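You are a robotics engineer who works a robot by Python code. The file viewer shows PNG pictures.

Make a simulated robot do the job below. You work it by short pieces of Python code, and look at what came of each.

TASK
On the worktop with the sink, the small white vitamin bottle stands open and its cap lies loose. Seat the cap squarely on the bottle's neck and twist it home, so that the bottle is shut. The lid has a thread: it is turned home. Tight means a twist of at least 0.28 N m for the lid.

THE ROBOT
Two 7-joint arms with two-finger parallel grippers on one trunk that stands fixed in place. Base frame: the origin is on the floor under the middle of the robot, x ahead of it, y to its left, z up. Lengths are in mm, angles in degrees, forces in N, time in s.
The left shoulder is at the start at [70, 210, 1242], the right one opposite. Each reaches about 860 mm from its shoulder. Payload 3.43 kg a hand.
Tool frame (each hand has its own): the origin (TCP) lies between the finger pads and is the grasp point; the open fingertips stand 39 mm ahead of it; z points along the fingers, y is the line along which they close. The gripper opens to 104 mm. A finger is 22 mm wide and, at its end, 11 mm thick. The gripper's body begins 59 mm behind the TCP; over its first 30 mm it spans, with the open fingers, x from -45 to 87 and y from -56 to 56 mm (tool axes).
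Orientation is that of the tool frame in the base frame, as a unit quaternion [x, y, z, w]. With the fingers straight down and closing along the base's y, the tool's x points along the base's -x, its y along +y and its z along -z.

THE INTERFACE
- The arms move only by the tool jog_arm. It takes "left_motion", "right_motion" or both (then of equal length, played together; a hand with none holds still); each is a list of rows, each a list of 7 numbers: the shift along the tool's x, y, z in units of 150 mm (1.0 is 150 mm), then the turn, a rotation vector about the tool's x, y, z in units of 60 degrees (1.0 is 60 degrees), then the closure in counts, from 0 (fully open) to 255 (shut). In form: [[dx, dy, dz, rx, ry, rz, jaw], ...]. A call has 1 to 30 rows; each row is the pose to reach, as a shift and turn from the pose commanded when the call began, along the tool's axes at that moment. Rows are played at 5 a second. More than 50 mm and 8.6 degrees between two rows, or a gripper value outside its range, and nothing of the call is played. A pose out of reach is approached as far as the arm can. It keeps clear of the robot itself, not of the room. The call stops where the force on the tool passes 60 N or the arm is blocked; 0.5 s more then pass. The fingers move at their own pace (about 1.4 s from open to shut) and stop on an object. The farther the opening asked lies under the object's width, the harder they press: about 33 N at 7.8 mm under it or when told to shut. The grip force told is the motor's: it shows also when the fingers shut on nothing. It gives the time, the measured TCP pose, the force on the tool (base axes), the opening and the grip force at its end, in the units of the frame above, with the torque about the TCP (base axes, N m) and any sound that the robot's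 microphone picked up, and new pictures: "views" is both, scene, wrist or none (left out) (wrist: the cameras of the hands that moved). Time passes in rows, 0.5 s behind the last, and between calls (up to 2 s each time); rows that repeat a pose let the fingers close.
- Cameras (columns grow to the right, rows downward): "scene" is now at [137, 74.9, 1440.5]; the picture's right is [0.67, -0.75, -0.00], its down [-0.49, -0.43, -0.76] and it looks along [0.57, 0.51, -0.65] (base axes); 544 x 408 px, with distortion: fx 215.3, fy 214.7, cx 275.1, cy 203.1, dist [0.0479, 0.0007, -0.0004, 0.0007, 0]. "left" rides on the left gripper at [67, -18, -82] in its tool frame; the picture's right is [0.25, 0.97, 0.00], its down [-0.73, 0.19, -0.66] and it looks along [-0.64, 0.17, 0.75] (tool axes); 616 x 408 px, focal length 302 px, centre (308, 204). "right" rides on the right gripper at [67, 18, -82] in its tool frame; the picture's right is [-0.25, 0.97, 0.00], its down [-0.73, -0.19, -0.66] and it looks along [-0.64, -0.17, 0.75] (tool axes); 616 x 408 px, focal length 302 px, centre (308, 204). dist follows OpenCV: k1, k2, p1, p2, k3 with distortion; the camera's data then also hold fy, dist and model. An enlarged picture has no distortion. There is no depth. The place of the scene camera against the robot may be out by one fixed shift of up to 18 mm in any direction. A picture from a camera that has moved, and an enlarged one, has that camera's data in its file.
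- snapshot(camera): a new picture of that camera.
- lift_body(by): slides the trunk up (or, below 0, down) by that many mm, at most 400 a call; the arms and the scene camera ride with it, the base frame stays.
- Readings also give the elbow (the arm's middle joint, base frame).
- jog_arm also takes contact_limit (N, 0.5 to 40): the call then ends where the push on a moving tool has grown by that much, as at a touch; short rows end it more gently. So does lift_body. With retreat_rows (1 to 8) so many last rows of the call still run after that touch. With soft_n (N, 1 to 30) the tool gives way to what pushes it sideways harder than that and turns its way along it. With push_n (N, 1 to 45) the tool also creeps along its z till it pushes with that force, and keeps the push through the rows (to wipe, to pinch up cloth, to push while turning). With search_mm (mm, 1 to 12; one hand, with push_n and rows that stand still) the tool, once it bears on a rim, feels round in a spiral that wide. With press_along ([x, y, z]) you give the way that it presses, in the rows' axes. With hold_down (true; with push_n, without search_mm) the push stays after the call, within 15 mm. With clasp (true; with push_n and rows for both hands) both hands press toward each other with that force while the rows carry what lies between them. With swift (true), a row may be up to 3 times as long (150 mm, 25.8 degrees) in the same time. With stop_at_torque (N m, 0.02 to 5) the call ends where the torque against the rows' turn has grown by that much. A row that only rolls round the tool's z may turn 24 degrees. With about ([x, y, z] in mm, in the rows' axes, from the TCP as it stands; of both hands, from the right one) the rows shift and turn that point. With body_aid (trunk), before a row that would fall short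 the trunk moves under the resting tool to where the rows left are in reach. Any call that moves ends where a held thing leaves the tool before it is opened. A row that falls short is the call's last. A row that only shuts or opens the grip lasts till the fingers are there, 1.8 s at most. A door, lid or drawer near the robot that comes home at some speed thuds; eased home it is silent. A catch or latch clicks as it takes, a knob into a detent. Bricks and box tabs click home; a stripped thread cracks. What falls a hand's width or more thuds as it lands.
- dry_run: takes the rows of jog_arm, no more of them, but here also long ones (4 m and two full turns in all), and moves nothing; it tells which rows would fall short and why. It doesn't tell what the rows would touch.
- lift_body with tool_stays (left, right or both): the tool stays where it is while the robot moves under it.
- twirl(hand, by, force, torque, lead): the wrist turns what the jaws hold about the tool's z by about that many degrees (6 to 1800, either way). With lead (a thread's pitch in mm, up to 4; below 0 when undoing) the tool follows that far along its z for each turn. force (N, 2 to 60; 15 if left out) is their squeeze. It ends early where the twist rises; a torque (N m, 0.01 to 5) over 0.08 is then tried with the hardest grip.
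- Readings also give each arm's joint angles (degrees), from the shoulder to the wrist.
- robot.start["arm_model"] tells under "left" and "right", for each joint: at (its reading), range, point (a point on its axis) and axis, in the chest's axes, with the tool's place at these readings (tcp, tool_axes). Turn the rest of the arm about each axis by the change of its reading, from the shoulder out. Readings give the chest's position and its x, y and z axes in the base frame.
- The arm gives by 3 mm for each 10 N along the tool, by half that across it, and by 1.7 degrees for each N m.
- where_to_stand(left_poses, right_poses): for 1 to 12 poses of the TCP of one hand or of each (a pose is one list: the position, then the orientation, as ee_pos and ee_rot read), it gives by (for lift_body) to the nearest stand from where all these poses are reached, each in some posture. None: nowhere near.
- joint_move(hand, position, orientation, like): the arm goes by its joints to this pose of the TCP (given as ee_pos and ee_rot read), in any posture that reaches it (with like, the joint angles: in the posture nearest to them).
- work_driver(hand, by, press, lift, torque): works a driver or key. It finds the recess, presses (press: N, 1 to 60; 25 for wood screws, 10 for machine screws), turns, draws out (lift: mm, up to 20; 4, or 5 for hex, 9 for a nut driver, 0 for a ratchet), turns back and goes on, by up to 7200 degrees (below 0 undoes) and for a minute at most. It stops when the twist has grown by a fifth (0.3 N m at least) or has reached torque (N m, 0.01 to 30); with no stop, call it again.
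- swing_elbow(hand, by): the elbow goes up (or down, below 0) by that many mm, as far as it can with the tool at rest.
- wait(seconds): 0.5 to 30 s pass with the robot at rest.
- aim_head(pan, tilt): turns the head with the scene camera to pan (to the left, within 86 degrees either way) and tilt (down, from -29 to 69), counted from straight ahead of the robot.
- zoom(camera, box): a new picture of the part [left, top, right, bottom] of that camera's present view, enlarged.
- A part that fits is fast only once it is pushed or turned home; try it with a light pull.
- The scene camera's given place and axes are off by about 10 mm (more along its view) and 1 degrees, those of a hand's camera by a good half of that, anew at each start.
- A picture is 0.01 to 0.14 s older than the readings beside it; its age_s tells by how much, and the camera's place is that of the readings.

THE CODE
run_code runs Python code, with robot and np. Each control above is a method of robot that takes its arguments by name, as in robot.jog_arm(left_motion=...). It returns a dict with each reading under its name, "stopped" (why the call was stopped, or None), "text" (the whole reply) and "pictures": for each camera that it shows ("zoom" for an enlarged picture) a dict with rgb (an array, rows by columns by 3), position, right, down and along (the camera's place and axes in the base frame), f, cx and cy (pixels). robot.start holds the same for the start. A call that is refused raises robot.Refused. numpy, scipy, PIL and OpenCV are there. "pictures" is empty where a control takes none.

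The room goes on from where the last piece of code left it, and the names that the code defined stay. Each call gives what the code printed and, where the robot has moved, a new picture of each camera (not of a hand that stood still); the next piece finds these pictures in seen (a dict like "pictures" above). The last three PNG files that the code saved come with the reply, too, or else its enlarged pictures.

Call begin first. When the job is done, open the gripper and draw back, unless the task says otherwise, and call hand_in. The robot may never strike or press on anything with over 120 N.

Request:
begin()

```text
The code runs in /workdir/runs/start0.
time_s: 0.0
left_ee_pos: [330.9, 425.4, 1147.3]
left_ee_rot: [-0.001, 1.0, 0.0, -0.001]
left_wrist_force: [-0.2, 0.8, 0.1]
left_torque: [0.0, -0.02, -0.01]
left_width: 104.1
left_gripper_force: 0.0
left_joint angles: [135.7, -7.4, 100.1, 126.1, 57.9, 33.6, 145.6]
left_elbow: [322.8, 195.3, 1494.5]
right_ee_pos: [447.3, 9.5, 1245.3]
right_ee_rot: [0.0, 1.0, 0.0, 0.001]
right_wrist_force: [-0.1, -0.2, -0.2]
right_torque: [-0.04, 0.01, 0.01]
right_width: 104.1
right_gripper_force: 0.0
right_joint angles: [136.2, 3.4, -101.4, 88.5, -83.7, 46.1, 172.9]
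right_elbow: [321.2, -200.6, 1497.6]
trunk travel left (down, up): [-737.0, 203.0]
chest position: [4.2, 1.5, 1242.3]
chest axes: [[1.0, 0.0002, -0.0035], [-0.0002, 1.0, -0.0011], [0.0035, 0.0011, 1.0]]
head pan, tilt: [41.7, 40.4]
at 0 s; pictures: scene, right, left
```

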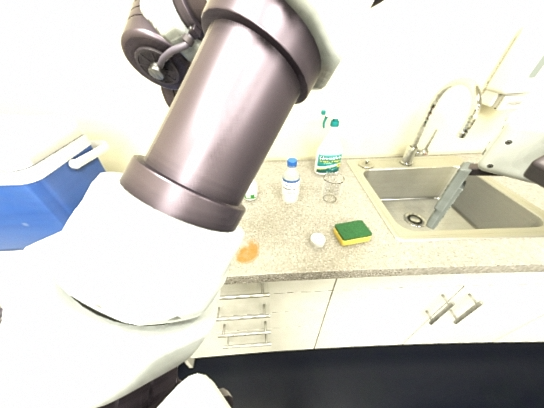

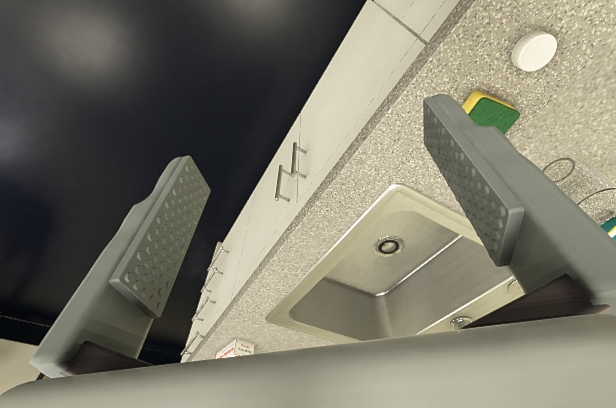

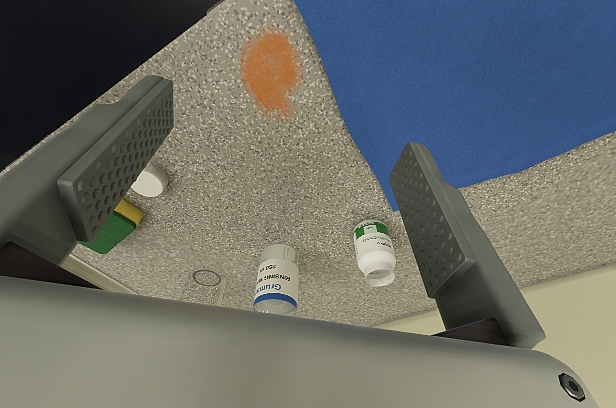

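```python
import json
s=robot.start
print(s.keys())
for k,v in s['pictures'].items():
    print(k,{a:b for a,b in v.items() if a!='rgb'})
print(json.dumps(s['arm_model'],default=str))
z=robot.zoom(camera='scene',box=[220,130,400,265])
z2=robot.zoom(camera='left',box=[300,190,450,300])
z3=robot.zoom(camera='right',box=[470,0,616,110])
```

```text
dict_keys(['stopped', 'text', 'time_s', 'left_ee_pos', 'left_ee_rot', 'left_wrist_force', 'left_torque', 'left_width', 'left_gripper_force', 'left_joint angles', 'left_elbow', 'right_ee_pos', 'right_ee_rot', 'right_wrist_force', 'right_torque', 'right_width', 'right_gripper_force', 'right_joint angles', 'right_elbow', 'trunk travel left (down, up)', 'chest position', 'chest axes', 'head pan, tilt', 'pictures', 'arm_model'])
scene {'position': array([ 137. ,   74.9, 1440.5]), 'right': array([ 0.6659, -0.746 , -0.0015]), 'down': array([-0.4861, -0.4324, -0.7594]), 'along': array([ 0.5659,  0.5065, -0.6506]), 'f': 215.3, 'cx': 275.1, 'cy': 203.1, 'fy': 214.7, 'dist': array([ 0.0479,  0.0007, -0.0004,  0.0007,  0.    ]), 'model': 'radial', 'age_s': 0.096}
right {'position': array([ 378.8,   27.1, 1327.9]), 'right': array([ 2.515e-01,  9.679e-01, -6.000e-04]), 'down': array([ 0.731 , -0.1895,  0.6556]), 'along': array([ 0.6344, -0.1653, -0.7551]), 'f': 302.4, 'cx': 308.0, 'cy': 204.0, 'age_s': 0.102}
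left {'position': array([ 262.9,  409.4, 1229.3]), 'right': array([-2.520e-01,  9.677e-01,  8.000e-04]), 'down': array([0.7295, 0.1894, 0.6573]), 'along': array([ 0.6358,  0.1661, -0.7537]), 'f': 302.4, 'cx': 308.0, 'cy': 204.0, 'age_s': 0.101}
{"left": {"at": [135.69, -7.41, 100.12, 126.05, 57.87, 33.58, 145.62], "range": [[-66.0, 170.0], [-23.0, 147.0], [-147.0, 147.0], [2.0, 144.0], [-84.0, 84.0], [-115.0, 115.0], [-172.0, 172.0]], "point": [[65.6, 137.4, 0.6], [65.6, 208.1, 0.7], [139.2, 194.3, 76.6], [317.2, 191.6, 252.6], [286.1, 399.0, 170.6], [321.0, 422.7, 107.8], [321.3, 422.8, 52.8]], "axis": [[0.0, -1.0, -0.0011], [-0.718, -0.0008, 0.696], [-0.6902, 0.1298, -0.7119], [-0.6911, 0.1735, 0.7017], [-0.6843, -0.4695, -0.5579], [-0.5646, 0.8254, -0.0022], [-0.0059, -0.0014, 1.0]], "slides": [false, false, false, false, false, false, false], "tcp": [322.2, 423.0, -91.7], "tool_axes": [[-1.0, 0.0002, -0.0059], [0.0002, 1.0, 0.0014], [0.0059, 0.0014, -1.0]]}, "right": {"at": [136.21, 3.44, -101.38, 88.45, -83.68, 46.12, 172.9], "range": [[-66.0, 170.0], [-23.0, 147.0], [-147.0, 147.0], [2.0, 144.0], [-84.0, 84.0], [-115.0, 115.0], [-172.0, 172.0]], "point": [[65.6, -140.2, 0.3], [65.6, -210.9, 0.2], [139.0, -217.4, 77.3], [315.6, -202.8, 254.2], [381.4, 12.5, 259.9], [435.9, 5.8, 207.7], [436.2, 6.0, 152.7]], "axis": [[0.0, -1.0, -0.0011], [0.7243, 0.0008, -0.6895], [0.6883, -0.0608, 0.7229], [-0.7019, 0.1962, 0.6847], [0.6831, -0.0871, 0.7251], [0.1235, 0.9923, 0.0029], [0.0066, 0.0022, -1.0]], "slides": [false, false, false, false, false, false, false], "tcp": [437.2, 6.3, 8.3], "tool_axes": [[-1.0, 0.0, -0.0066], [-0.0001, 1.0, 0.0022], [0.0066, 0.0022, -1.0]]}}
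at 0 s; pictures: 002_zoom.png, 003_zoom.png, 004_zoom.png
```

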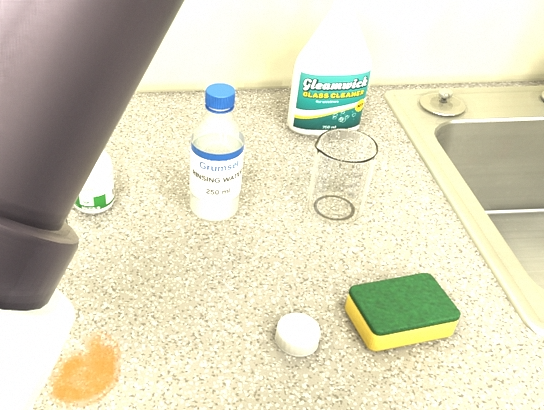

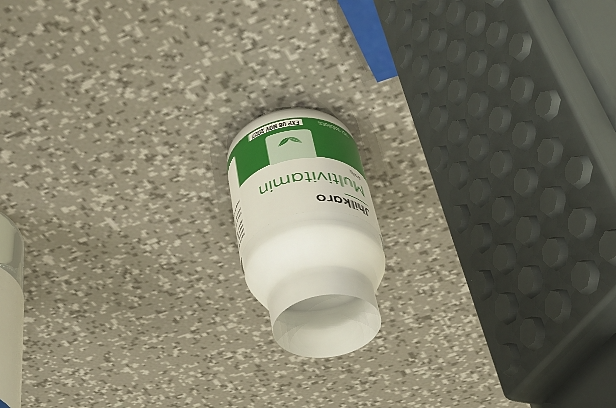

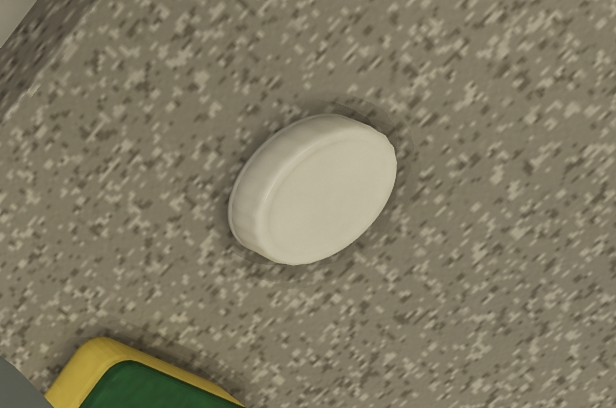

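```python
import cv2
from PIL import Image, ImageDraw
from scipy.spatial.transform import Rotation as Rot
np.set_printoptions(precision=3,suppress=True)
def ray(p,u,v):
    if 'dist' in p and p.get('dist') is not None and np.any(np.array(p['dist'])!=0):
        K=np.array([[p['f'],0,p['cx']],[0,p.get('fy',p['f']),p['cy']],[0,0,1]])
        x,y=cv2.undistortPoints(np.array([[[u,v]]],float),K,np.array(p['dist'],float))[0,0]
    else:
        x=(u-p['cx'])/p['f']; y=(v-p['cy'])/p.get('fy',p['f'])
    d=np.array(p['right'])*x+np.array(p['down'])*y+np.array(p['along'])
    return np.array(p['position'],float), d/np.linalg.norm(d)
def tri(rs):
    A=np.zeros((3,3));b=np.zeros(3)
    for o,d in rs:
        M=np.eye(3)-np.outer(d,d);A+=M;b+=M@o
    x=np.linalg.solve(A,b)
    return x,[float(np.linalg.norm(np.cross(x-o,d))) for o,d in rs]
def onz(p,u,v,z):
    o,d=ray(p,u,v); return o+d*(z-o[2])/d[2]
def proj(p,X):
    X=np.atleast_2d(X)-np.array(p['position'])
    x=X@np.array(p['right'])/(X@np.array(p['along'])); y=X@np.array(p['down'])/(X@np.array(p['along']))
    if p.get('dist') is not None:
        k=p['dist'];r2=x*x+y*y;s=1+k[0]*r2+k[1]*r2*r2;x=x*s;y=y*s
    return np.c_[x*p['f']+p['cx'],y*p.get('fy',p['f'])+p['cy']]
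P0=robot.start['pictures']
ZS=z['pictures']['zoom'];ZL=z2['pictures']['zoom'];ZR=z3['pictures']['zoom']
print({a:b for a,b in ZS.items() if a!='rgb'})
print('cap',tri([ray(ZS,298,330),ray(ZR,332,200),ray(P0['left'],148,182)]))
print('cap',tri([ray(ZR,332,200),ray(P0['left'],148,182)]))
print('sponge',tri([ray(ZS,403,302),ray(P0['right'],495,117)]))
print('stain',tri([ray(ZS,87,372),ray(P0['left'],270,72)]))
print('glass base',tri([ray(ZS,334,208),ray(P0['left'],206,277),ray(P0['right'],558,170)]))
for zz in (860,880,900,920):
    print(zz,onz(ZS,93,200,zz),onz(ZL,297,150,zz))
```

```text
{'position': array([ 137. ,   74.9, 1440.5]), 'right': array([ 0.666, -0.746, -0.002]), 'down': array([-0.486, -0.432, -0.759]), 'along': array([ 0.566,  0.506, -0.651]), 'f': 655.4, 'cx': 168.7, 'cy': 221.5, 'age_s': 0.096}
cap (array([546.892, 270.651, 922.299]), [4.107155756492865, 7.799929441206249, 7.441212518653234])
cap (array([545.207, 272.837, 923.317]), [7.2504073120341035, 7.2504073120339605])
sponge (array([ 568.243,  185.361, 1013.652]), [4.2311999724280405, 4.231199972427946])
stain (array([373.23 , 397.152, 909.006]), [2.798539405286994, 2.7985394052870087])
glass base (array([752.935, 348.654, 912.298]), [2.7275387049241218, 7.004913557643123, 6.402151715166361])
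860 [605.596 638.077 860.   ] [605.779 615.038 860.   ]
880 [589.451 618.674 880.   ] [587.21  603.901 880.   ]
900 [573.307 599.271 900.   ] [568.641 592.765 900.   ]
920 [557.162 579.868 920.   ] [550.072 581.628 920.   ]
at 0 s; pictures: none, as the robot has not moved
```

```python
S=P0['scene'];L=P0['left'];Rr=P0['right']
for n,(u,v) in dict(edge1=(230,276),edge2=(400,270),edge3=(540,264),water=(290,198),glass=(330,199),spray=(327,172),sponge=(353,238),back=(280,161),back2=(480,153)).items():
    print(n,onz(S,u,v,908))
for n,(u,v) in dict(edge1=(215,8),edge2=(10,172),clothc=(395,212),cloth0=(295,0),cloth2=(616,140),water=(279,257),bottle=(372,234),back=(380,326)).items():
    print(n,onz(L,u,v,908))
st=dict(robot.start)
def pose(h,r=None):
    r=r or st
    return np.array(r[h+'_ee_pos'],float),Rot.from_quat(r[h+'_ee_rot'])
def frame(zdir,xhint):
    zd=np.array(zdir,float);zd/=np.linalg.norm(zd)
    x=np.array(xhint,float);x-=zd*(x@zd);x/=np.linalg.norm(x)
    return Rot.from_matrix(np.c_[x,np.cross(zd,x),zd])
def side(yaw,pitch):
    a=np.radians(yaw);p=np.radians(pitch)
    return frame([np.cos(a)*np.cos(p),np.sin(a)*np.cos(p),-np.sin(p)],[0,0,1])
def down(yaw):
    a=np.radians(yaw)
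    return frame([0,0,-1],[-np.cos(a),-np.sin(a),0])
def PP(p,R): return list(map(float,p))+list(map(float,R.as_quat()))
for yaw in (-20,0,20,40,60):
  for pit in (0,15,30):
    r=robot.where_to_stand(left_poses=[PP([563,590,950],side(yaw,pit))])
    print(yaw,pit,r['text'][:200].replace('\n',' | '))
```

```text
edge1 [291.725 378.009 908.   ]
edge2 [616.636  45.119 908.   ]
edge3 [ 886.505 -215.617  908.   ]
water [661.784 466.411 908.   ]
glass [759.653 346.932 908.   ]
spray [919.669 458.284 908.   ]
sponge [637.008 191.207 908.   ]
back [854.142 683.921 908.   ]
back2 [1550.656   -9.561  908.   ]
edge1 [328.38  340.165 908.   ]
edge2 [577.53   94.526 908.   ]
clothc [517.205 605.614 908.   ]
cloth0 [304.369 408.522 908.   ]
cloth2 [343.853 809.815 908.   ]
water [659.294 462.982 908.   ]
bottle [568.57  591.304 908.   ]
back [835.395 720.559 908.   ]
-20 0 by: -300.0
-20 15 by: -200.0
-20 30 by: -200.0
0 0 by: -100.0
0 15 by: -100.0
0 30 by: -100.0
20 0 by: 0.0
20 15 by: 0.0
20 30 by: 0.0
40 0 by: 0.0
40 15 by: 0.0
40 30 by: 0.0
60 0 by: -100.0
60 15 by: 0.0
60 30 by: 0.0
at 0 s; pictures: scene
```

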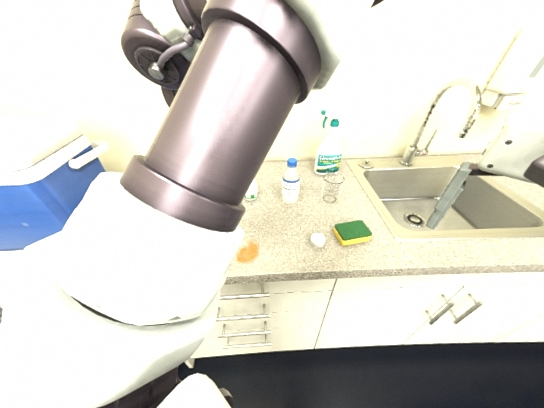

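```python
AM=robot.start['arm_model']
def fk(h,q,r=None,allpts=False):
    r=r or st
    m=AM[h];Rm=np.eye(3);t=np.zeros(3);pts=[]
    for i in range(7):
        p=np.array(m['point'][i]);a=np.array(m['axis'][i]);a=a/np.linalg.norm(a)
        pts.append(Rm@p+t)
        Ri=Rot.from_rotvec(a*np.radians(q[i]-m['at'][i])).as_matrix()
        t=t+Rm@(p-Ri@p);Rm=Rm@Ri
    C=np.array(r['chest axes']).T;c=np.array(r['chest position'])
    tcp=C@(Rm@np.array(m['tcp'])+t)+c;Rt=C@Rm@np.array(m['tool_axes']).T
    if allpts: return tcp,Rt,np.array([C@p+c for p in pts])
    return tcp,Rt
print(fk('left',st['left_joint angles'],allpts=True))
def rows_to(h,p1,R1,jaw,step=30,astep=6,base=None,minrows=1):
    p0,R0=base or pose(h)
    d=R0.inv().apply(np.array(p1,float)-p0);rv=np.degrees((R0.inv()*R1).as_rotvec())
    n=max(minrows,int(np.ceil(max(np.linalg.norm(d)/step,np.linalg.norm(rv)/astep))))
    return [list(map(float,d*k/n/150))+list(map(float,rv*k/n/60))+[jaw] for k in range(1,n+1)]
def upd(r):
    for k,v in r.items():
        if k not in('pictures','text'): st[k]=v
    return r
def show(r,h):
    p,R=pose(h)
    print(h,'stopped',r.get('stopped'),'pos',p,'z',R.as_matrix()[:,2],'x',R.as_matrix()[:,0],'\n F',st[h+'_wrist_force'],'T',st[h+'_torque'],'w',st[h+'_width'],'gf',st[h+'_gripper_force'],'\n q',st[h+'_joint angles'],'elbow',st[h+'_elbow'],'chest',st['chest position'])
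JAW={'left':0,'right':0}
def go(h,p1,R1=None,jaw=None,step=30,astep=6,**kw):
    if R1 is None:R1=pose(h)[1]
    if jaw is None:jaw=JAW[h]
    rows=rows_to(h,p1,R1,jaw,step,astep)
    r=upd(robot.jog_arm(**{h+'_motion':rows},**kw));JAW[h]=jaw
    show(r,h);return r
def dry(h,p1,R1):
    rows=rows_to(h,p1,R1,JAW[h],45,8)
    r=robot.dry_run(**{h+'_motion':rows[:30]});print(r['text']);return r
for yaw in (0,20,40):
    print('--',yaw);dry('left',[500,540,1120],down(yaw))
for W in ([480,400,950],[500,380,950],[470,340,950]):
  for yaw in (40,55,70,90):
    print(W,yaw,robot.where_to_stand(right_poses=[PP(W,side(yaw,15))])['text'][:150])
print(robot.where_to_stand(right_poses=[PP([546,271,950],down(45))])['text'])
for yaw in (0,-45,-90,45):
    print(yaw,robot.where_to_stand(left_poses=[PP([546,271,950],down(yaw)),PP([565,590,970],down(yaw)),PP([565,590,1080],down(yaw))])['text'])
```

```text
(array([ 325.756,  424.22 , 1148.949]), array([[-1.   , -0.   ,  0.002],
       [-0.   ,  1.   , -0.001],
       [-0.002, -0.001, -1.   ]]), array([[  69.775,  138.914, 1242.519],
       [  69.761,  209.614, 1242.541],
       [ 143.618,  195.931, 1318.214],
       [ 322.197,  193.505, 1493.633],
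       [ 290.57 ,  400.738, 1411.411],
       [ 325.249,  424.347, 1348.454],
       [ 325.358,  424.329, 1293.452]]))
-- 0
every row is in reach
-- 20
every row is in reach
-- 40
left hand would fall short: row 4, 5 (row 4: joint 3, 7 at its end (1 is at the shoulder); short by 14.0 mm and 3.0 degrees; another posture of the arm reaches the last pose; with body_aid the robot looks for a place from which the rows are in reach)
[480, 400, 950] 40 by: None
[480, 400, 950] 55 by: -200.0
[480, 400, 950] 70 by: -200.0
[480, 400, 950] 90 by: -200.0
[500, 380, 950] 40 by: -200.0
[500, 380, 950] 55 by: -200.0
[500, 380, 950] 70 by: -200.0
[500, 380, 950] 90 by: -200.0
[470, 340, 950] 40 by: -100.0
[470, 340, 950] 55 by: -100.0
[470, 340, 950] 70 by: -100.0
[470, 340, 950] 90 by: -200.0
by: None
0 by: None
-45 by: None
-90 by: None
45 by: None
at 0 s; pictures: scene
```

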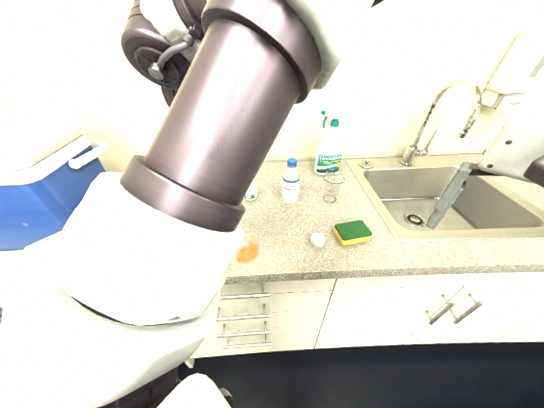

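```python
LOG=[]
def look(h,box=None):
    r=robot.snapshot(camera=h) if box is None else robot.zoom(camera=h,box=list(map(float,box)))
    p=list(r['pictures'].values())[0];p=dict(p);p['pose']=pose(h) if h!='scene' else None;p['h']=h
    LOG.append(p);return p
def zoomat(h,X,size=120):
    p=look(h);u,v=proj(p,X)[0];H,W_=p['rgb'].shape[:2]
    w=size;hh=size*H/W_
    u=np.clip(u,w/2,W_-w/2);v=np.clip(v,hh/2,H-hh/2)
    return p,look(h,[round(u-w/2),round(v-hh/2),round(u+w/2),round(v+hh/2)])
a=look('left')
dry('left',[440,520,1090],down(10))
r=go('left',[440,520,1090],down(10))
A1,Z1=zoomat('left',[565,590,950],180)
```

```text
every row is in reach
left stopped None pos [ 437.1  519.3 1090. ] z [ 0.004 -0.002 -1.   ] x [-0.986 -0.167 -0.004] 
 F [-0.1, 0.8, 0.1] T [-0.02, 0.0, 0.04] w 104.1 gf 0.1 
 q [129.2, 11.0, 116.8, 94.3, 51.9, 35.3, 171.4] elbow [345.0, 302.4, 1448.1] chest [4.5, 1.9, 1242.8]
at 3 s; pictures: scene, left, 046_zoom.png
```

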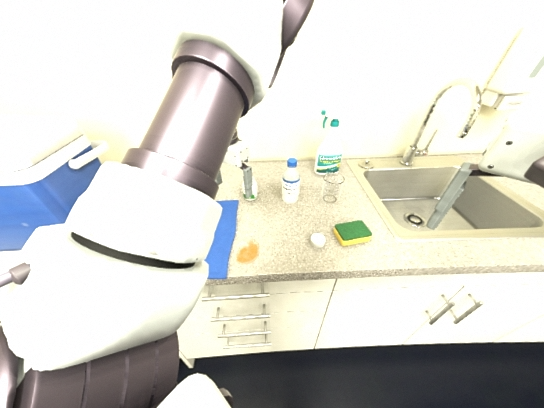

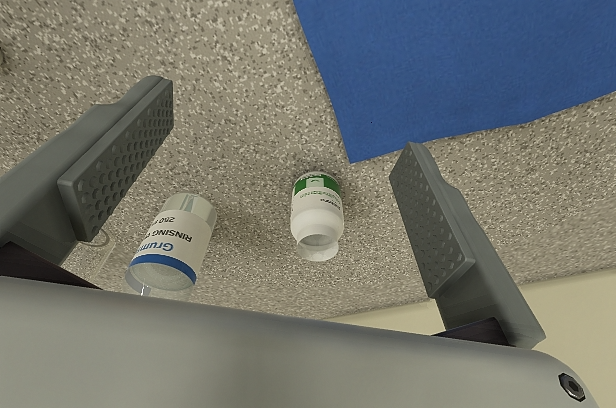

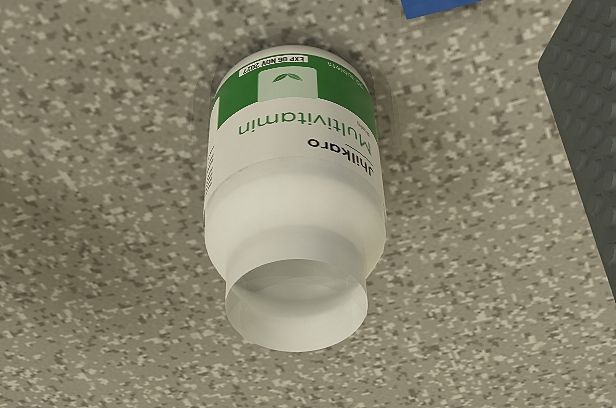

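```python
from scipy.optimize import least_squares
def fitcirc(obs,x0):
    def f(x):
        return np.array([np.linalg.norm(onz(p,u,v,x[2])[:2]-x[:2])-x[3] for p,pts in obs for u,v in pts])
    s=least_squares(f,x0);return s.x,np.abs(s.fun).max()
print(fitcirc([(Z1,[(225,305),(368,303),(295,259),(297,352)]),(ZL,[(272,331),(381,319),(325,294),(328,358)])],[565,590,990,18]))
print(tri([ray(Z1,296.5,304),ray(ZL,326.5,325.5)]))
print('cloth corner',tri([ray(Z1,407,19),ray(ZL,379,81)]))
def matches(a,b):
    sf=cv2.SIFT_create(4000,contrastThreshold=0.02)
    ka,da=sf.detectAndCompute(cv2.cvtColor(a['rgb'],cv2.COLOR_RGB2GRAY),None);kb,db=sf.detectAndCompute(cv2.cvtColor(b['rgb'],cv2.COLOR_RGB2GRAY),None)
    m=cv2.BFMatcher().knnMatch(da,db,k=2)
    return [(ka[x.queryIdx].pt,kb[x.trainIdx].pt) for x,y in m if x.distance<0.75*y.distance]
M=matches(a,A1);T=[]
for pa,pb in M:
    if np.hypot(pa[0]-pb[0],pa[1]-pb[1])<4: continue
    x,e=tri([ray(a,*pa),ray(A1,*pb)])
    if max(e)<4:T.append(np.r_[x,e[0]])
T=np.array(T);print(len(T),np.percentile(T[:,2],[10,25,50,75,90]),np.median(T[:,3]))
```

```text
(array([561.513, 584.24 , 995.131,  18.999]), np.float64(0.42082459616393564))
(array([557.594, 582.238, 997.582]), [0.2170490700261223, 0.21704907002610194])
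cloth corner (array([514.484, 601.128, 912.088]), [0.8304109220637024, 0.8304109220636428])
35 [905.268 905.918 908.069 920.191 936.409] 0.7394889836147185
at 3 s; pictures: none, as the robot has not moved
```

```python
def ik(h,p,R,q0,dz=0,w=0.02):
    rng=np.array(AM[h]['range']);Rm=R.as_matrix();p=np.array(p,float)-[0,0,dz];q0=np.clip(np.array(q0,float),rng[:,0]+1,rng[:,1]-1)
    def f(q):
        t,Rt=fk(h,q)
        return np.r_[t-p,np.degrees(Rot.from_matrix(Rm.T@Rt).as_rotvec())*3,w*(q-q0)]
    s=least_squares(f,q0,bounds=(rng[:,0],rng[:,1]))
    return s.x,np.linalg.norm(s.fun[:6]),fk(h,s.x,allpts=True)[2]+[0,0,dz]
midL=[70,30,60,70,20,30,0];midR=[50,30,-40,70,-20,30,0]
for dz in (0,-100,-150,-200):
    print('dz',dz)
    for pit in (30,45,60):
        q,e,pts=ik('left',[562,584,950],side(37,pit),midL,dz);print(' L bottle',pit,q.round(),round(e,1),pts[3].round())
        q,e,pts=ik('left',[455,355,950],side(20,pit),midL,dz);print(' L W',pit,q.round(),round(e,1),pts[3].round())
    for n,p in (('cap',[546,271,950]),('W',[455,355,1025])):
        q,e,pts=ik('left',p,down(180),midL,dz);print(' L',n,q.round(),round(e,1),pts[3].round())
    for yaw in (45,60,75):
        q,e,pts=ik('right',[455,355,950],side(yaw,15),midR,dz);print(' R W',yaw,q.round(),round(e,1),pts[3].round())
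```

```text
dz 0
 L bottle 30 [ 93.   3. 127.  96.  12. -49.  49.] 0.0 [ 424.  252. 1244.]
 L W 30 [ 86. -23. 122. 136.  52. -86.  16.] 0.0 [ 405.   95. 1205.]
 L bottle 45 [ 94.   4. 117.  90.  36. -32.  40.] 0.0 [ 422.  263. 1256.]
 L W 45 [ 95. -16. 119. 135.  73. -61.  -9.] 0.0 [ 418.  135. 1258.]
 L bottle 60 [ 98.  10. 116.  78.  46. -11.  37.] 0.0 [ 413.  300. 1280.]
 L W 60 [ 95. -21. 108. 130.  72. -37.   4.] 0.0 [ 411.  109. 1262.]
 L cap [ 99. -22. 112.  87.  72.   9.  25.] 0.0 [ 407.  102. 1286.]
 L W [106. -17. 101. 109.  79.  12.  -2.] 0.0 [ 406.  134. 1334.]
 R W 45 [  72.  -23. -123.   76.   17.  -57.  -86.] 0.1 [ 366.  -47. 1128.]
 R W 60 [  67.  -15. -114.   78.   17.  -36. -102.] 0.0 [ 375.  -93. 1099.]
 R W 75 [  64.  -10. -105.   74.    6.  -14. -109.] 0.0 [ 377. -117. 1087.]
dz -100
 L bottle 30 [ 99.  -2. 110. 102.  34. -46.  43.] 0.0 [ 424.  223. 1187.]
 L W 30 [124.  -1. 147. 144.  37. -71. -12.] 13.9 [ 377.  222. 1323.]
 L bottle 45 [104.   2. 107.  94.  48. -26.  34.] 0.0 [ 416.  251. 1219.]
 L W 45 [112. -16. 112. 144.  77. -43. -19.] 0.1 [ 398.  137. 1263.]
 L bottle 60 [109.   8. 109.  81.  54.  -3.  34.] 0.0 [ 402.  290. 1246.]
 L W 60 [106. -23.  97. 135.  80. -20.  -2.] 0.0 [ 397.  100. 1234.]
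 L cap [109. -23. 107.  88.  81.  18.  26.] 0.0 [ 393.  100. 1245.]
 L W [118. -17.  97. 106.  84.  26.   1.] 0.0 [ 381.  134. 1301.]
 R W 45 [  89.  -23. -112.   88.  -11.  -62.  -60.] 0.0 [ 386.  -44. 1128.]
 R W 60 [  81.  -14. -108.   89.    3.  -43.  -87.] 0.0 [ 403.  -97. 1083.]
 R W 75 [  75.   -8.  -98.   85.   -4.  -21. -100.] 0.0 [ 404. -128. 1049.]
dz -150
 L bottle 30 [102.  -3. 103. 103.  43. -43.  38.] 0.0 [ 419.  219. 1163.]
 L W 30 [139.   1. 147. 144.  30. -57. -11.] 22.5 [ 324.  232. 1342.]
 L bottle 45 [109.   1. 102.  94.  53. -21.  32.] 0.0 [ 408.  248. 1201.]
 L W 45 [133. -14. 126. 144.  53. -36. -13.] 0.1 [ 339.  150. 1319.]
 L bottle 60 [114.   8. 106.  81.  57.   2.  34.] 0.0 [ 391.  287. 1227.]
 L W 60 [120. -23. 103. 135.  71. -11.  -2.] 0.0 [ 366.   99. 1257.]
 L cap [115. -22. 107.  86.  84.  23.  28.] 0.0 [ 383.  106. 1228.]
 L W [125. -16.  99. 103.  84.  33.   5.] 0.0 [ 358.  140. 1291.]
 R W 45 [  96.  -23. -105.   90.  -26.  -60.  -48.] 0.0 [ 385.  -43. 1119.]
 R W 60 [  87.  -13. -102.   92.   -7.  -44.  -80.] 0.0 [ 409. -100. 1070.]
 R W 75 [ 80.  -8. -94.  88. -10. -23. -94.] 0.0 [ 412. -129. 1033.]
dz -200
 L bottle 30 [107.  -4.  98. 103.  50. -38.  34.] 0.0 [ 412.  217. 1144.]
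 L W 30 [151.  -1. 147. 144.  23. -44.  -8.] 22.9 [ 263.  218. 1342.]
 L bottle 45 [114.   1.  99.  93.  56. -16.  31.] 0.0 [ 397.  245. 1181.]
 L W 45 [127. -23. 102. 144.  73. -22. -13.] 0.0 [ 345.   99. 1240.]
 L bottle 60 [119.   8. 104.  78.  59.   8.  34.] 0.0 [ 377.  287. 1206.]
 L W 60 [133. -23. 109. 133.  62.  -2.  -0.] 0.0 [ 323.   98. 1268.]
 L cap [122. -19. 112.  83.  84.  31.  30.] 0.0 [ 367.  119. 1218.]
 L W [133. -14. 103.  97.  84.  41.  10.] 0.0 [ 331.  151. 1279.]
 R W 45 [100. -22. -97.  91. -37. -58. -44.] 0.0 [ 384.  -48. 1092.]
 R W 60 [ 92. -13. -95.  93. -17. -44. -73.] 0.0 [ 410. -101. 1053.]
 R W 75 [ 86.  -8. -90.  90. -15. -23. -88.] 0.0 [ 417. -129. 1020.]
at 3 s; pictures: none, as the robot has not moved
```

```python
B0=np.array([561.5,584.2,908.])
p,R=pose('left')
rows=[[0,0,0,0,0,k*153/9/60,0] for k in range(1,10)]
print(robot.dry_run(left_motion=rows)['text'])
r=upd(robot.jog_arm(left_motion=rows));show(r,'left')
A2=look('left')
RG=side(37,60);zd=RG.as_matrix()[:,2];fw=np.array([np.cos(np.radians(37)),np.sin(np.radians(37)),0])
G=np.array([B0[0],B0[1],962])-8*fw
d=dry('left',G-120*zd,RG)
if 'every row' in d['text']:
    r=go('left',G-120*zd,RG)
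    A3,Z3=zoomat('left',[561,584,960],180)
```

```text
every row is in reach
left stopped None pos [ 437.6  518.8 1089.8] z [ 0.002  0.001 -1.   ] x [0.8   0.599 0.002] 
 F [-0.6, 0.6, -0.1] T [-0.01, -0.03, 0.0] w 104.1 gf 0.1 
 q [120.2, 8.5, 104.3, 91.2, 70.1, 29.1, 25.9] elbow [373.4, 292.7, 1405.7] chest [4.3, 2.0, 1241.3]
every row is in reach
left stopped None pos [ 507.4  544.4 1065.4] z [ 0.394  0.299 -0.869] x [0.696 0.522 0.494] 
 F [-0.1, 0.3, 0.4] T [0.01, 0.0, -0.01] w 104.1 gf 0.0 
 q [114.9, 1.6, 107.4, 102.2, 55.8, -7.3, 21.5] elbow [394.0, 248.2, 1380.1] chest [4.7, 1.9, 1241.3]
at 7 s; pictures: scene, left, 054_zoom.png
```

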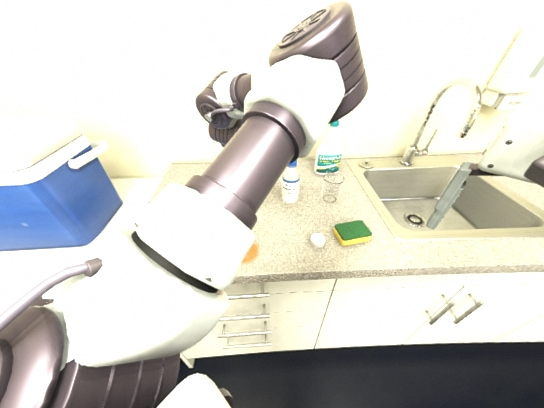

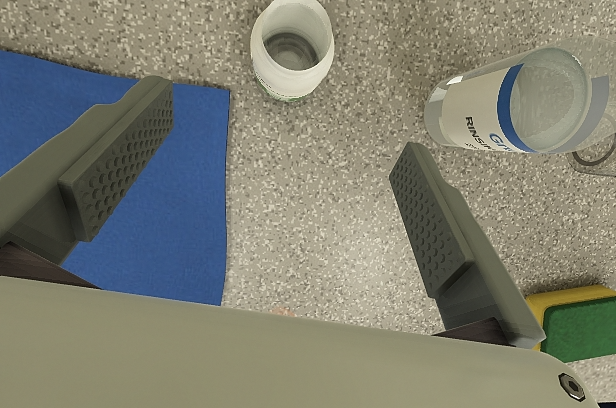

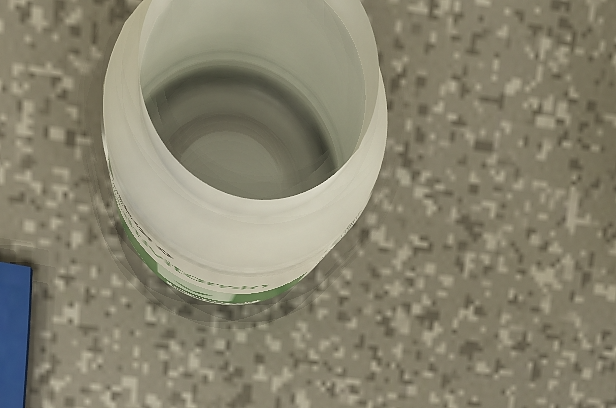

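```python
pts3=[(140,50),(143,100),(175,160),(230,194),(275,200),(330,180),(362,135),(366,100)]
print(fitcirc([(Z1,[(225,305),(368,303),(295,259),(297,352)]),(ZL,[(272,331),(381,319),(325,294),(328,358)]),(Z3,pts3[:6])],[565,590,990,18]))
print('cloth',tri([ray(Z1,407,19),ray(ZL,379,81),ray(Z3,32,265)]))
p,R=A3['pose']
for x in (11,-11):
    for y in (52,-52):
        print(x,y,proj(A3,p+R.apply([x,y,39])))
print(R.inv().apply(A3['position']-p))
def draw(p,circles,name,sc=1,pts=()):
    im=Image.fromarray(p['rgb']).resize((p['rgb'].shape[1]*sc,p['rgb'].shape[0]*sc),Image.LANCZOS);d=ImageDraw.Draw(im)
    t=np.linspace(0,2*np.pi,40)
    for c,r in circles:
        for u,v in (proj(p,np.array(c)+np.c_[r*np.cos(t),r*np.sin(t),0*t])+.5)*sc: d.ellipse([u-1,v-1,u+1,v+1],fill='red')
    for X in pts:
        u,v=(proj(p,X)[0]+.5)*sc;d.ellipse([u-2,v-2,u+2,v+2],fill='cyan')
    im.save(name)
draw(Z3,[([561.5,584.2,995],19),([561.5,584.2,968],26),([561.5,584.2,912],26)],'a.png')
draw(Z1,[([561.5,584.2,995],19),([561.5,584.2,968],26),([561.5,584.2,912],26)],'b.png')
draw(A3,[],'c.png',2,[p+R.apply([x,y,zz]) for x in (11,-11) for y in (52,-52) for zz in (39,20,0,-20)])
```

```text
(array([566.647, 593.798, 988.866,  21.366]), np.float64(8.308289548813619))
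cloth (array([517.13 , 609.468, 905.679]), [6.247532817802173, 4.214276351750288, 10.37844751126574])
11 52 [[422.751 150.436]]
11 -52 [[190.799  93.517]]
-11 52 [[401.329 186.863]]
-11 -52 [[190.356 140.418]]
[ 68.084 -18.038 -82.837]
at 7 s; pictures: a.png, b.png, c.png
```

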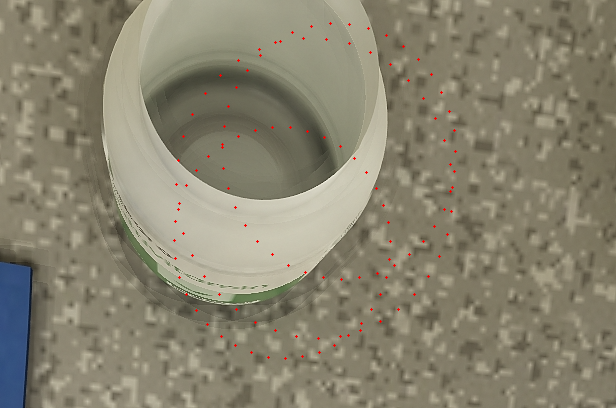

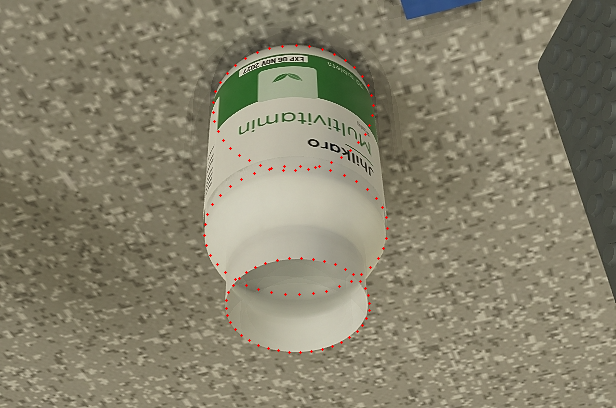

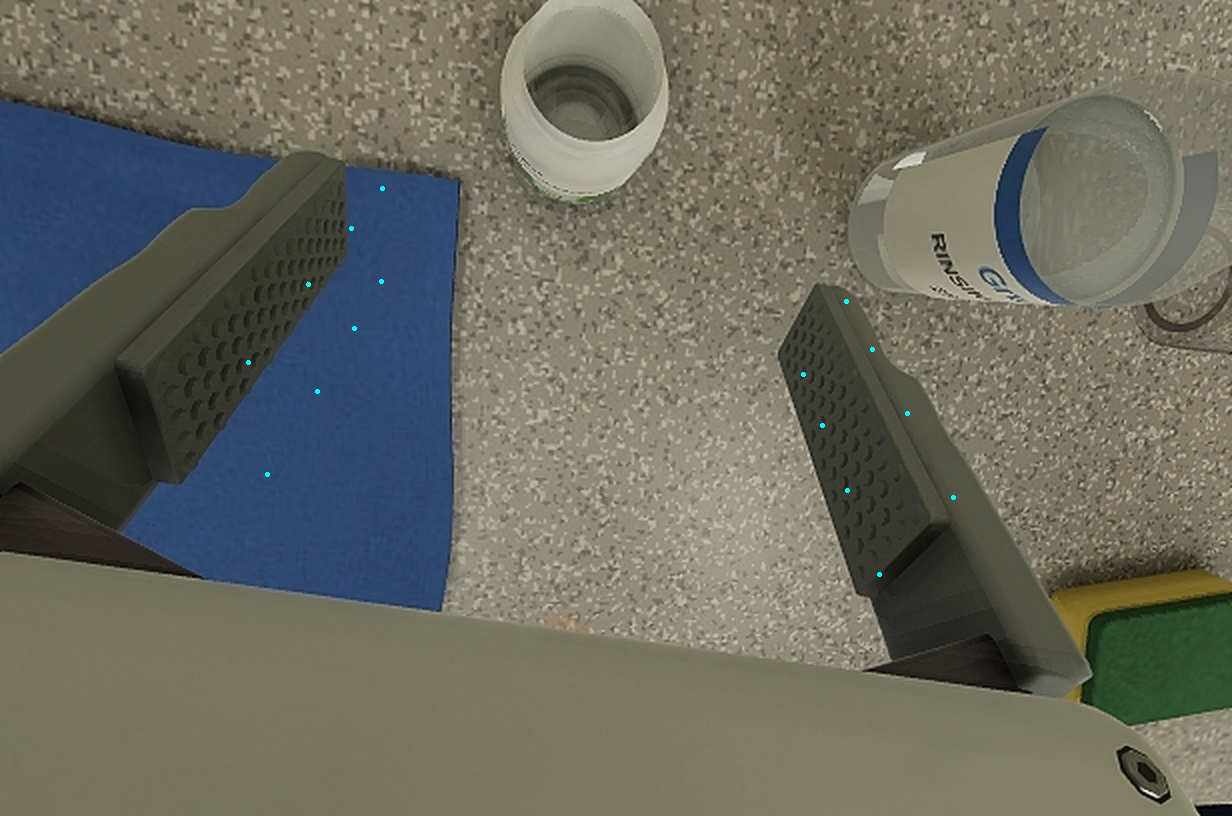

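```python
def camR(p): return np.c_[p['right'],p['down'],p['along']]
for p_ in (a,A1,A2,A3):
    p,R=p_['pose'];print(R.inv().apply(p_['position']-p),np.degrees((R.inv()*Rot.from_matrix(camR(p_))).as_rotvec()))
CAL={'left':np.zeros(6),'right':np.zeros(6)}
def cal(p,c=None,e=None):
    c=CAL[p['h']] if c is None else c
    q=dict(p);Rc=Rot.from_matrix(camR(p)).as_matrix()
    if e is not None:c=c+e
    q['position']=np.array(p['position'])+Rc@c[:3]
    Rn=Rc@Rot.from_rotvec(np.radians(c[3:])).as_matrix()
    q['right'],q['down'],q['along']=Rn.T
    return q
def handmask(h):
    m=np.ones((408,616),np.uint8)*255
    if h=='left':
        polys=[[(0,165),(90,95),(150,68),(180,75),(180,125),(95,250),(70,265),(110,280),(420,322),(420,300),(382,178),(408,135),(425,138),(468,188),(552,335),(616,370),(616,408),(0,408)]]
    else:
        polys=[[(0,370),(25,360),(130,200),(170,150),(195,150),(218,190),(165,320),(150,360),(460,315),(490,270),(417,145),(418,92),(455,88),(616,220),(616,408),(0,408)]]
    for q in polys: cv2.fillPoly(m,[np.array(q,np.int32)],0)
    return m
X0,Y0,NX,NY=280,100,520,700
gx,gy=np.meshgrid(np.arange(NX)+X0,np.arange(NY)+Y0)
def ortho(p,z):
    Pw=np.c_[gx.ravel(),gy.ravel(),np.full(gx.size,z)]
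    uv=proj(p,Pw).astype(np.float32).reshape(NY,NX,2)
    front=((Pw-p['position'])@p['along']>20).reshape(NY,NX)
    g=cv2.cvtColor(p['rgb'],cv2.COLOR_RGB2GRAY).astype(np.float32)
    o=cv2.remap(g,uv[...,0],uv[...,1],cv2.INTER_CUBIC)
    hm=handmask(p['h']) if p['f']<310 else np.full(g.shape,255,np.uint8)
    m=cv2.remap(hm,uv[...,0],uv[...,1],cv2.INTER_NEAREST)>0
    m&=front&(gx+gy>690)
    o=cv2.GaussianBlur(o,(0,0),0.9)-cv2.GaussianBlur(o,(0,0),4)
    return o,m
def pairmatch(pa,pb,z,sr=22,hw=16,thr=0.5):
    ca,cb=cal(pa),cal(pb);oa,ma=ortho(ca,z);ob,mb=ortho(cb,z);out=[]
    for y in range(hw+sr,NY-hw-sr,20):
        for x in range(hw+sr,NX-hw-sr,20):
            if not(ma[y-hw:y+hw+1,x-hw:x+hw+1].all() and mb[y-hw:y+hw+1,x-hw:x+hw+1].all()):continue
            t=oa[y-hw:y+hw+1,x-hw:x+hw+1]
            c=cv2.matchTemplate(ob[y-hw-sr:y+hw+sr+1,x-hw-sr:x+hw+sr+1],t,cv2.TM_CCOEFF_NORMED)
            j,i=np.unravel_index(c.argmax(),c.shape)
            if c[j,i]<thr or i in(0,2*sr) or j in (0,2*sr):continue
            c2=c.copy();c2[max(0,j-3):j+4,max(0,i-3):i+4]=-1
            if c2.max()>0.75*c[j,i]:continue
            dx=0.5*(c[j,i-1]-c[j,i+1])/(c[j,i-1]-2*c[j,i]+c[j,i+1]);dy=0.5*(c[j-1,i]-c[j+1,i])/(c[j-1,i]-2*c[j,i]+c[j+1,i])
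            out.append(np.r_[proj(ca,[x+X0,y+Y0,z])[0],proj(cb,[x+X0+i-sr+dx,y+Y0+j-sr+dy,z])[0]])
    return np.array(out)
def onzs(p,uv,z):
    d=np.outer((uv[:,0]-p['cx'])/p['f'],p['right'])+np.outer((uv[:,1]-p['cy'])/p['f'],p['down'])+p['along']
    return p['position']+d*((z-p['position'][2])/d[:,2])[:,None]
ZT=908.
def calibrate(V,sr=22):
    global ZT
    Ms={}
    for i in range(len(V)):
        for j in range(i+1,len(V)):
            m=pairmatch(V[i],V[j],ZT,sr)
            if len(m)>=4:Ms[i,j]=m[::max(1,len(m)//40)]
    print({k:len(v) for k,v in Ms.items()})
    def f(x):
        C={'left':x[:6],'right':x[6:12]};z=x[12];E=x[13:].reshape(-1,6)
        cv=[cal(v,C[v['h']],E[i]) for i,v in enumerate(V)]
        res=[((onzs(cv[i],m[:,:2],z)-onzs(cv[j],m[:,2:],z))[:,:2]/0.5).ravel() for (i,j),m in Ms.items()]
        return np.r_[np.concatenate(res),(E/[.5,.5,.5,.15,.15,.15]).ravel(),x[:12]/([6,6,6,1,1,1]*2)]
    s=least_squares(f,np.r_[CAL['left'],CAL['right'],ZT,np.zeros(6*len(V))],loss='soft_l1')
    CAL['left']=s.x[:6];CAL['right']=s.x[6:12];ZT=s.x[12]
    sd=np.sqrt(np.diag(np.linalg.inv(s.jac.T@s.jac)))
    print(CAL,ZT,'sd',sd[:13],'med res',np.median(np.abs(s.fun))*.5);print(s.x[13:].reshape(-1,6))
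    return s
V=[a,A1,A2,A3]
s_=calibrate(V);s_=calibrate(V,8)
c3=cal(A3);p,R=A3['pose']
draw(c3,[],'c.png',2,[p+R.apply([x,y,zz]) for x in (11,-11) for y in (52,-52) for zz in (39,20,0,-20)])
```

```text
[ 68.196 -15.864 -81.864] [-34.97  -27.066  72.049]
[ 66.581 -17.839 -83.614] [-34.802 -26.991  71.829]
[ 67.625 -18.631 -82.484] [-34.924 -26.988  71.795]
[ 68.084 -18.038 -82.837] [-34.849 -26.804  71.823]
{(0, 1): 52, (0, 2): 51, (0, 3): 46, (1, 2): 18, (1, 3): 64, (2, 3): 26}
{'left': array([ 7.543,  7.144, -3.299, -0.247,  0.226, -0.414]), 'right': array([ 0.,  0., -0., -0.,  0., -0.])} 918.176160515385 sd [0.611 1.639 1.801 0.099 0.181 0.26  6.    6.    6.    1.    1.    1.
 3.842] med res 0.10900514569823372
[[ 0.147  0.221  2.382  0.037 -0.092 -0.185]
 [-0.082 -0.735 -0.054 -0.059 -0.024 -0.062]
 [ 0.298  0.03  -0.017 -0.096  0.039  0.139]
 [-0.343  0.236 -0.913  0.123  0.079  0.07 ]]
{(0, 1): 50, (0, 2): 52, (0, 3): 50, (1, 2): 16, (1, 3): 65, (2, 3): 27}
{'left': array([ 7.785,  5.012, -2.787, -0.251,  0.165, -0.337]), 'right': array([ 0., -0.,  0., -0.,  0., -0.])} 912.332221859701 sd [0.58  1.164 1.639 0.092 0.176 0.233 6.    6.    6.    1.    1.    1.
 2.388] med res 0.09341539524501741
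[[-0.126 -0.112  0.347  0.066 -0.127 -0.197]
 [ 0.151 -0.184  0.16  -0.043 -0.039 -0.052]
 [ 0.199  0.203 -0.277 -0.077  0.05   0.109]
 [-0.186  0.125 -0.235  0.045  0.114  0.083]]
at 7 s; pictures: c.png
```

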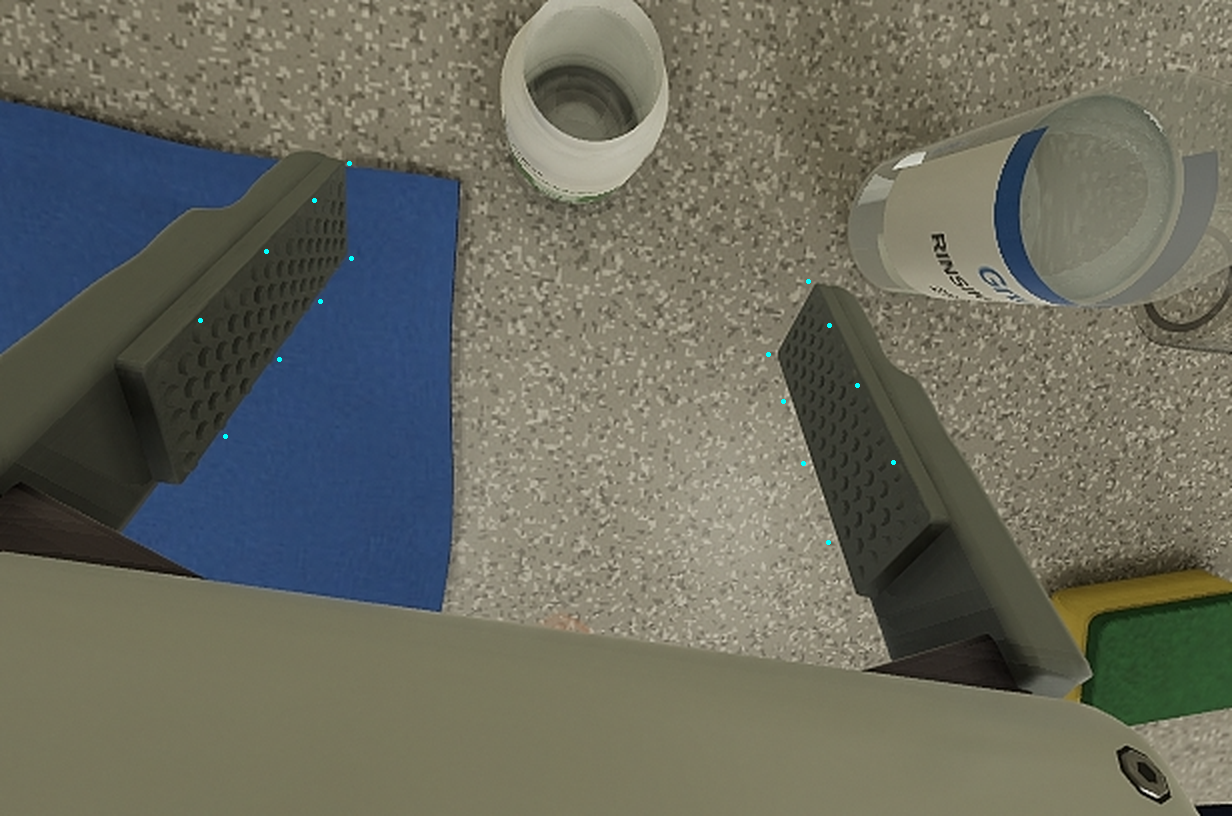

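```python
ZL['h']='left';ZR['h']='right'
s_=calibrate(V,6)
x,e=fitcirc([(cal(Z1),[(225,305),(368,303),(295,259),(297,352)]),(cal(ZL),[(272,331),(381,319),(325,294),(328,358)]),(cal(Z3),pts3[:6])],[565,590,990,18]);print(x,e)
N0=x
print('cloth',tri([ray(cal(Z1),407,19),ray(cal(ZL),379,81),ray(cal(Z3),32,265)]))
cs=[(x[:3],x[3]),([x[0],x[1],x[2]-27],25.5),([x[0],x[1],ZT+4],25.5)]
draw(cal(Z3),cs,'a.png');draw(cal(Z1),cs,'b.png');draw(cal(A2),[],'c.png')
```

```text
{(0, 1): 51, (0, 2): 54, (0, 3): 54, (1, 2): 19, (1, 3): 72, (2, 3): 28}
{'left': array([ 7.711,  4.837, -2.243, -0.226,  0.184, -0.328]), 'right': array([-0., -0., -0., -0., -0.,  0.])} 911.7903787378681 sd [0.568 1.146 1.621 0.089 0.172 0.231 6.    6.    6.    1.    1.    1.
 2.373] med res 0.08660097383463494
[[-0.091 -0.093  0.385  0.055 -0.138 -0.207]
 [ 0.118 -0.175  0.101 -0.05  -0.039 -0.05 ]
 [ 0.146  0.17  -0.24  -0.04   0.068  0.122]
 [-0.137  0.126 -0.222  0.03   0.096  0.076]]
[ 560.706  593.028 1001.545   18.87 ] 1.197702729013674
cloth (array([514.175, 609.493, 918.225]), [0.46743147894087406, 1.5647754896452248, 1.391508352264728])
at 7 s; pictures: a.png, b.png, c.png
```

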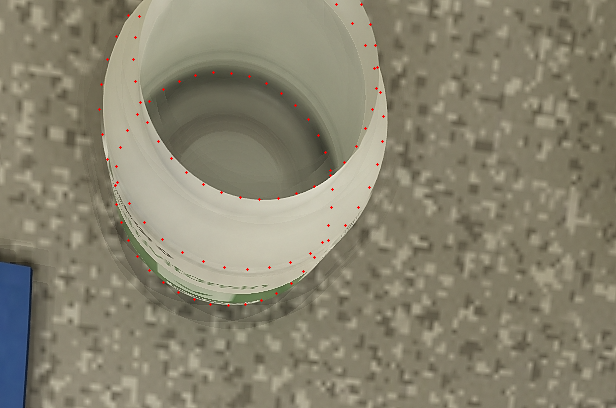

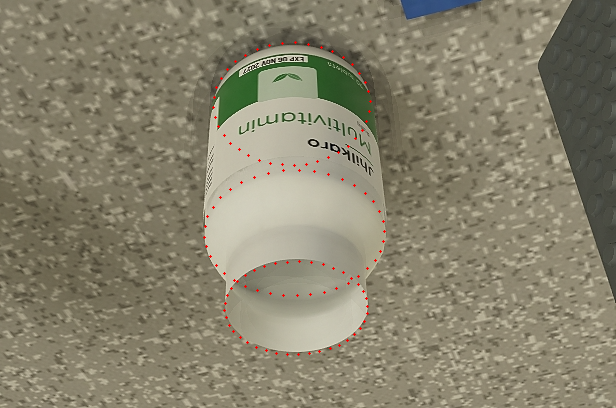

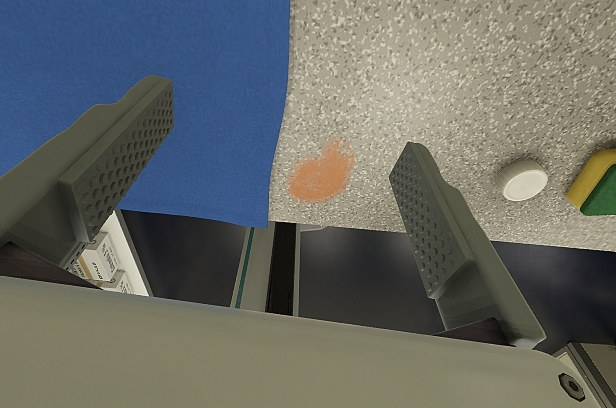

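```python
B0=np.array([560.7,593.0,912.])
G=np.array([B0[0],B0[1],968])-8*fw
dry('left',G,RG)
r=go('left',G-70*zd,RG);A4=look('left')
r=go('left',G,RG,step=12,contact_limit=6);A5=look('left')
cs=[(N0[:3],N0[3]),([N0[0],N0[1],N0[2]-27],25.5),([N0[0],N0[1],ZT+4],25.5)]
draw(cal(A4),cs,'a.png');draw(cal(A5),cs,'b.png')
```

```text
every row is in reach
left stopped None pos [ 528.4  565.7 1029. ] z [ 0.401  0.306 -0.864] x [0.689 0.521 0.504] 
 F [-0.4, -0.4, -1.0] T [-0.04, 0.0, -0.03] w 104.1 gf 0.1 
 q [109.6, 5.2, 110.4, 94.4, 52.8, -9.5, 26.2] elbow [403.3, 268.4, 1349.2] chest [4.6, 2.1, 1241.3]
left stopped None pos [552.  588.2 968.5] z [ 0.406  0.295 -0.865] x [0.69  0.522 0.502] 
 F [0.7, -0.2, -0.8] T [-0.03, 0.0, -0.01] w 104.1 gf 0.0 
 q [101.9, 10.5, 115.0, 82.8, 48.5, -11.1, 32.5] elbow [406.8, 301.3, 1297.7] chest [4.7, 2.4, 1241.3]
at 11 s; pictures: scene, left, a.png, b.png
```

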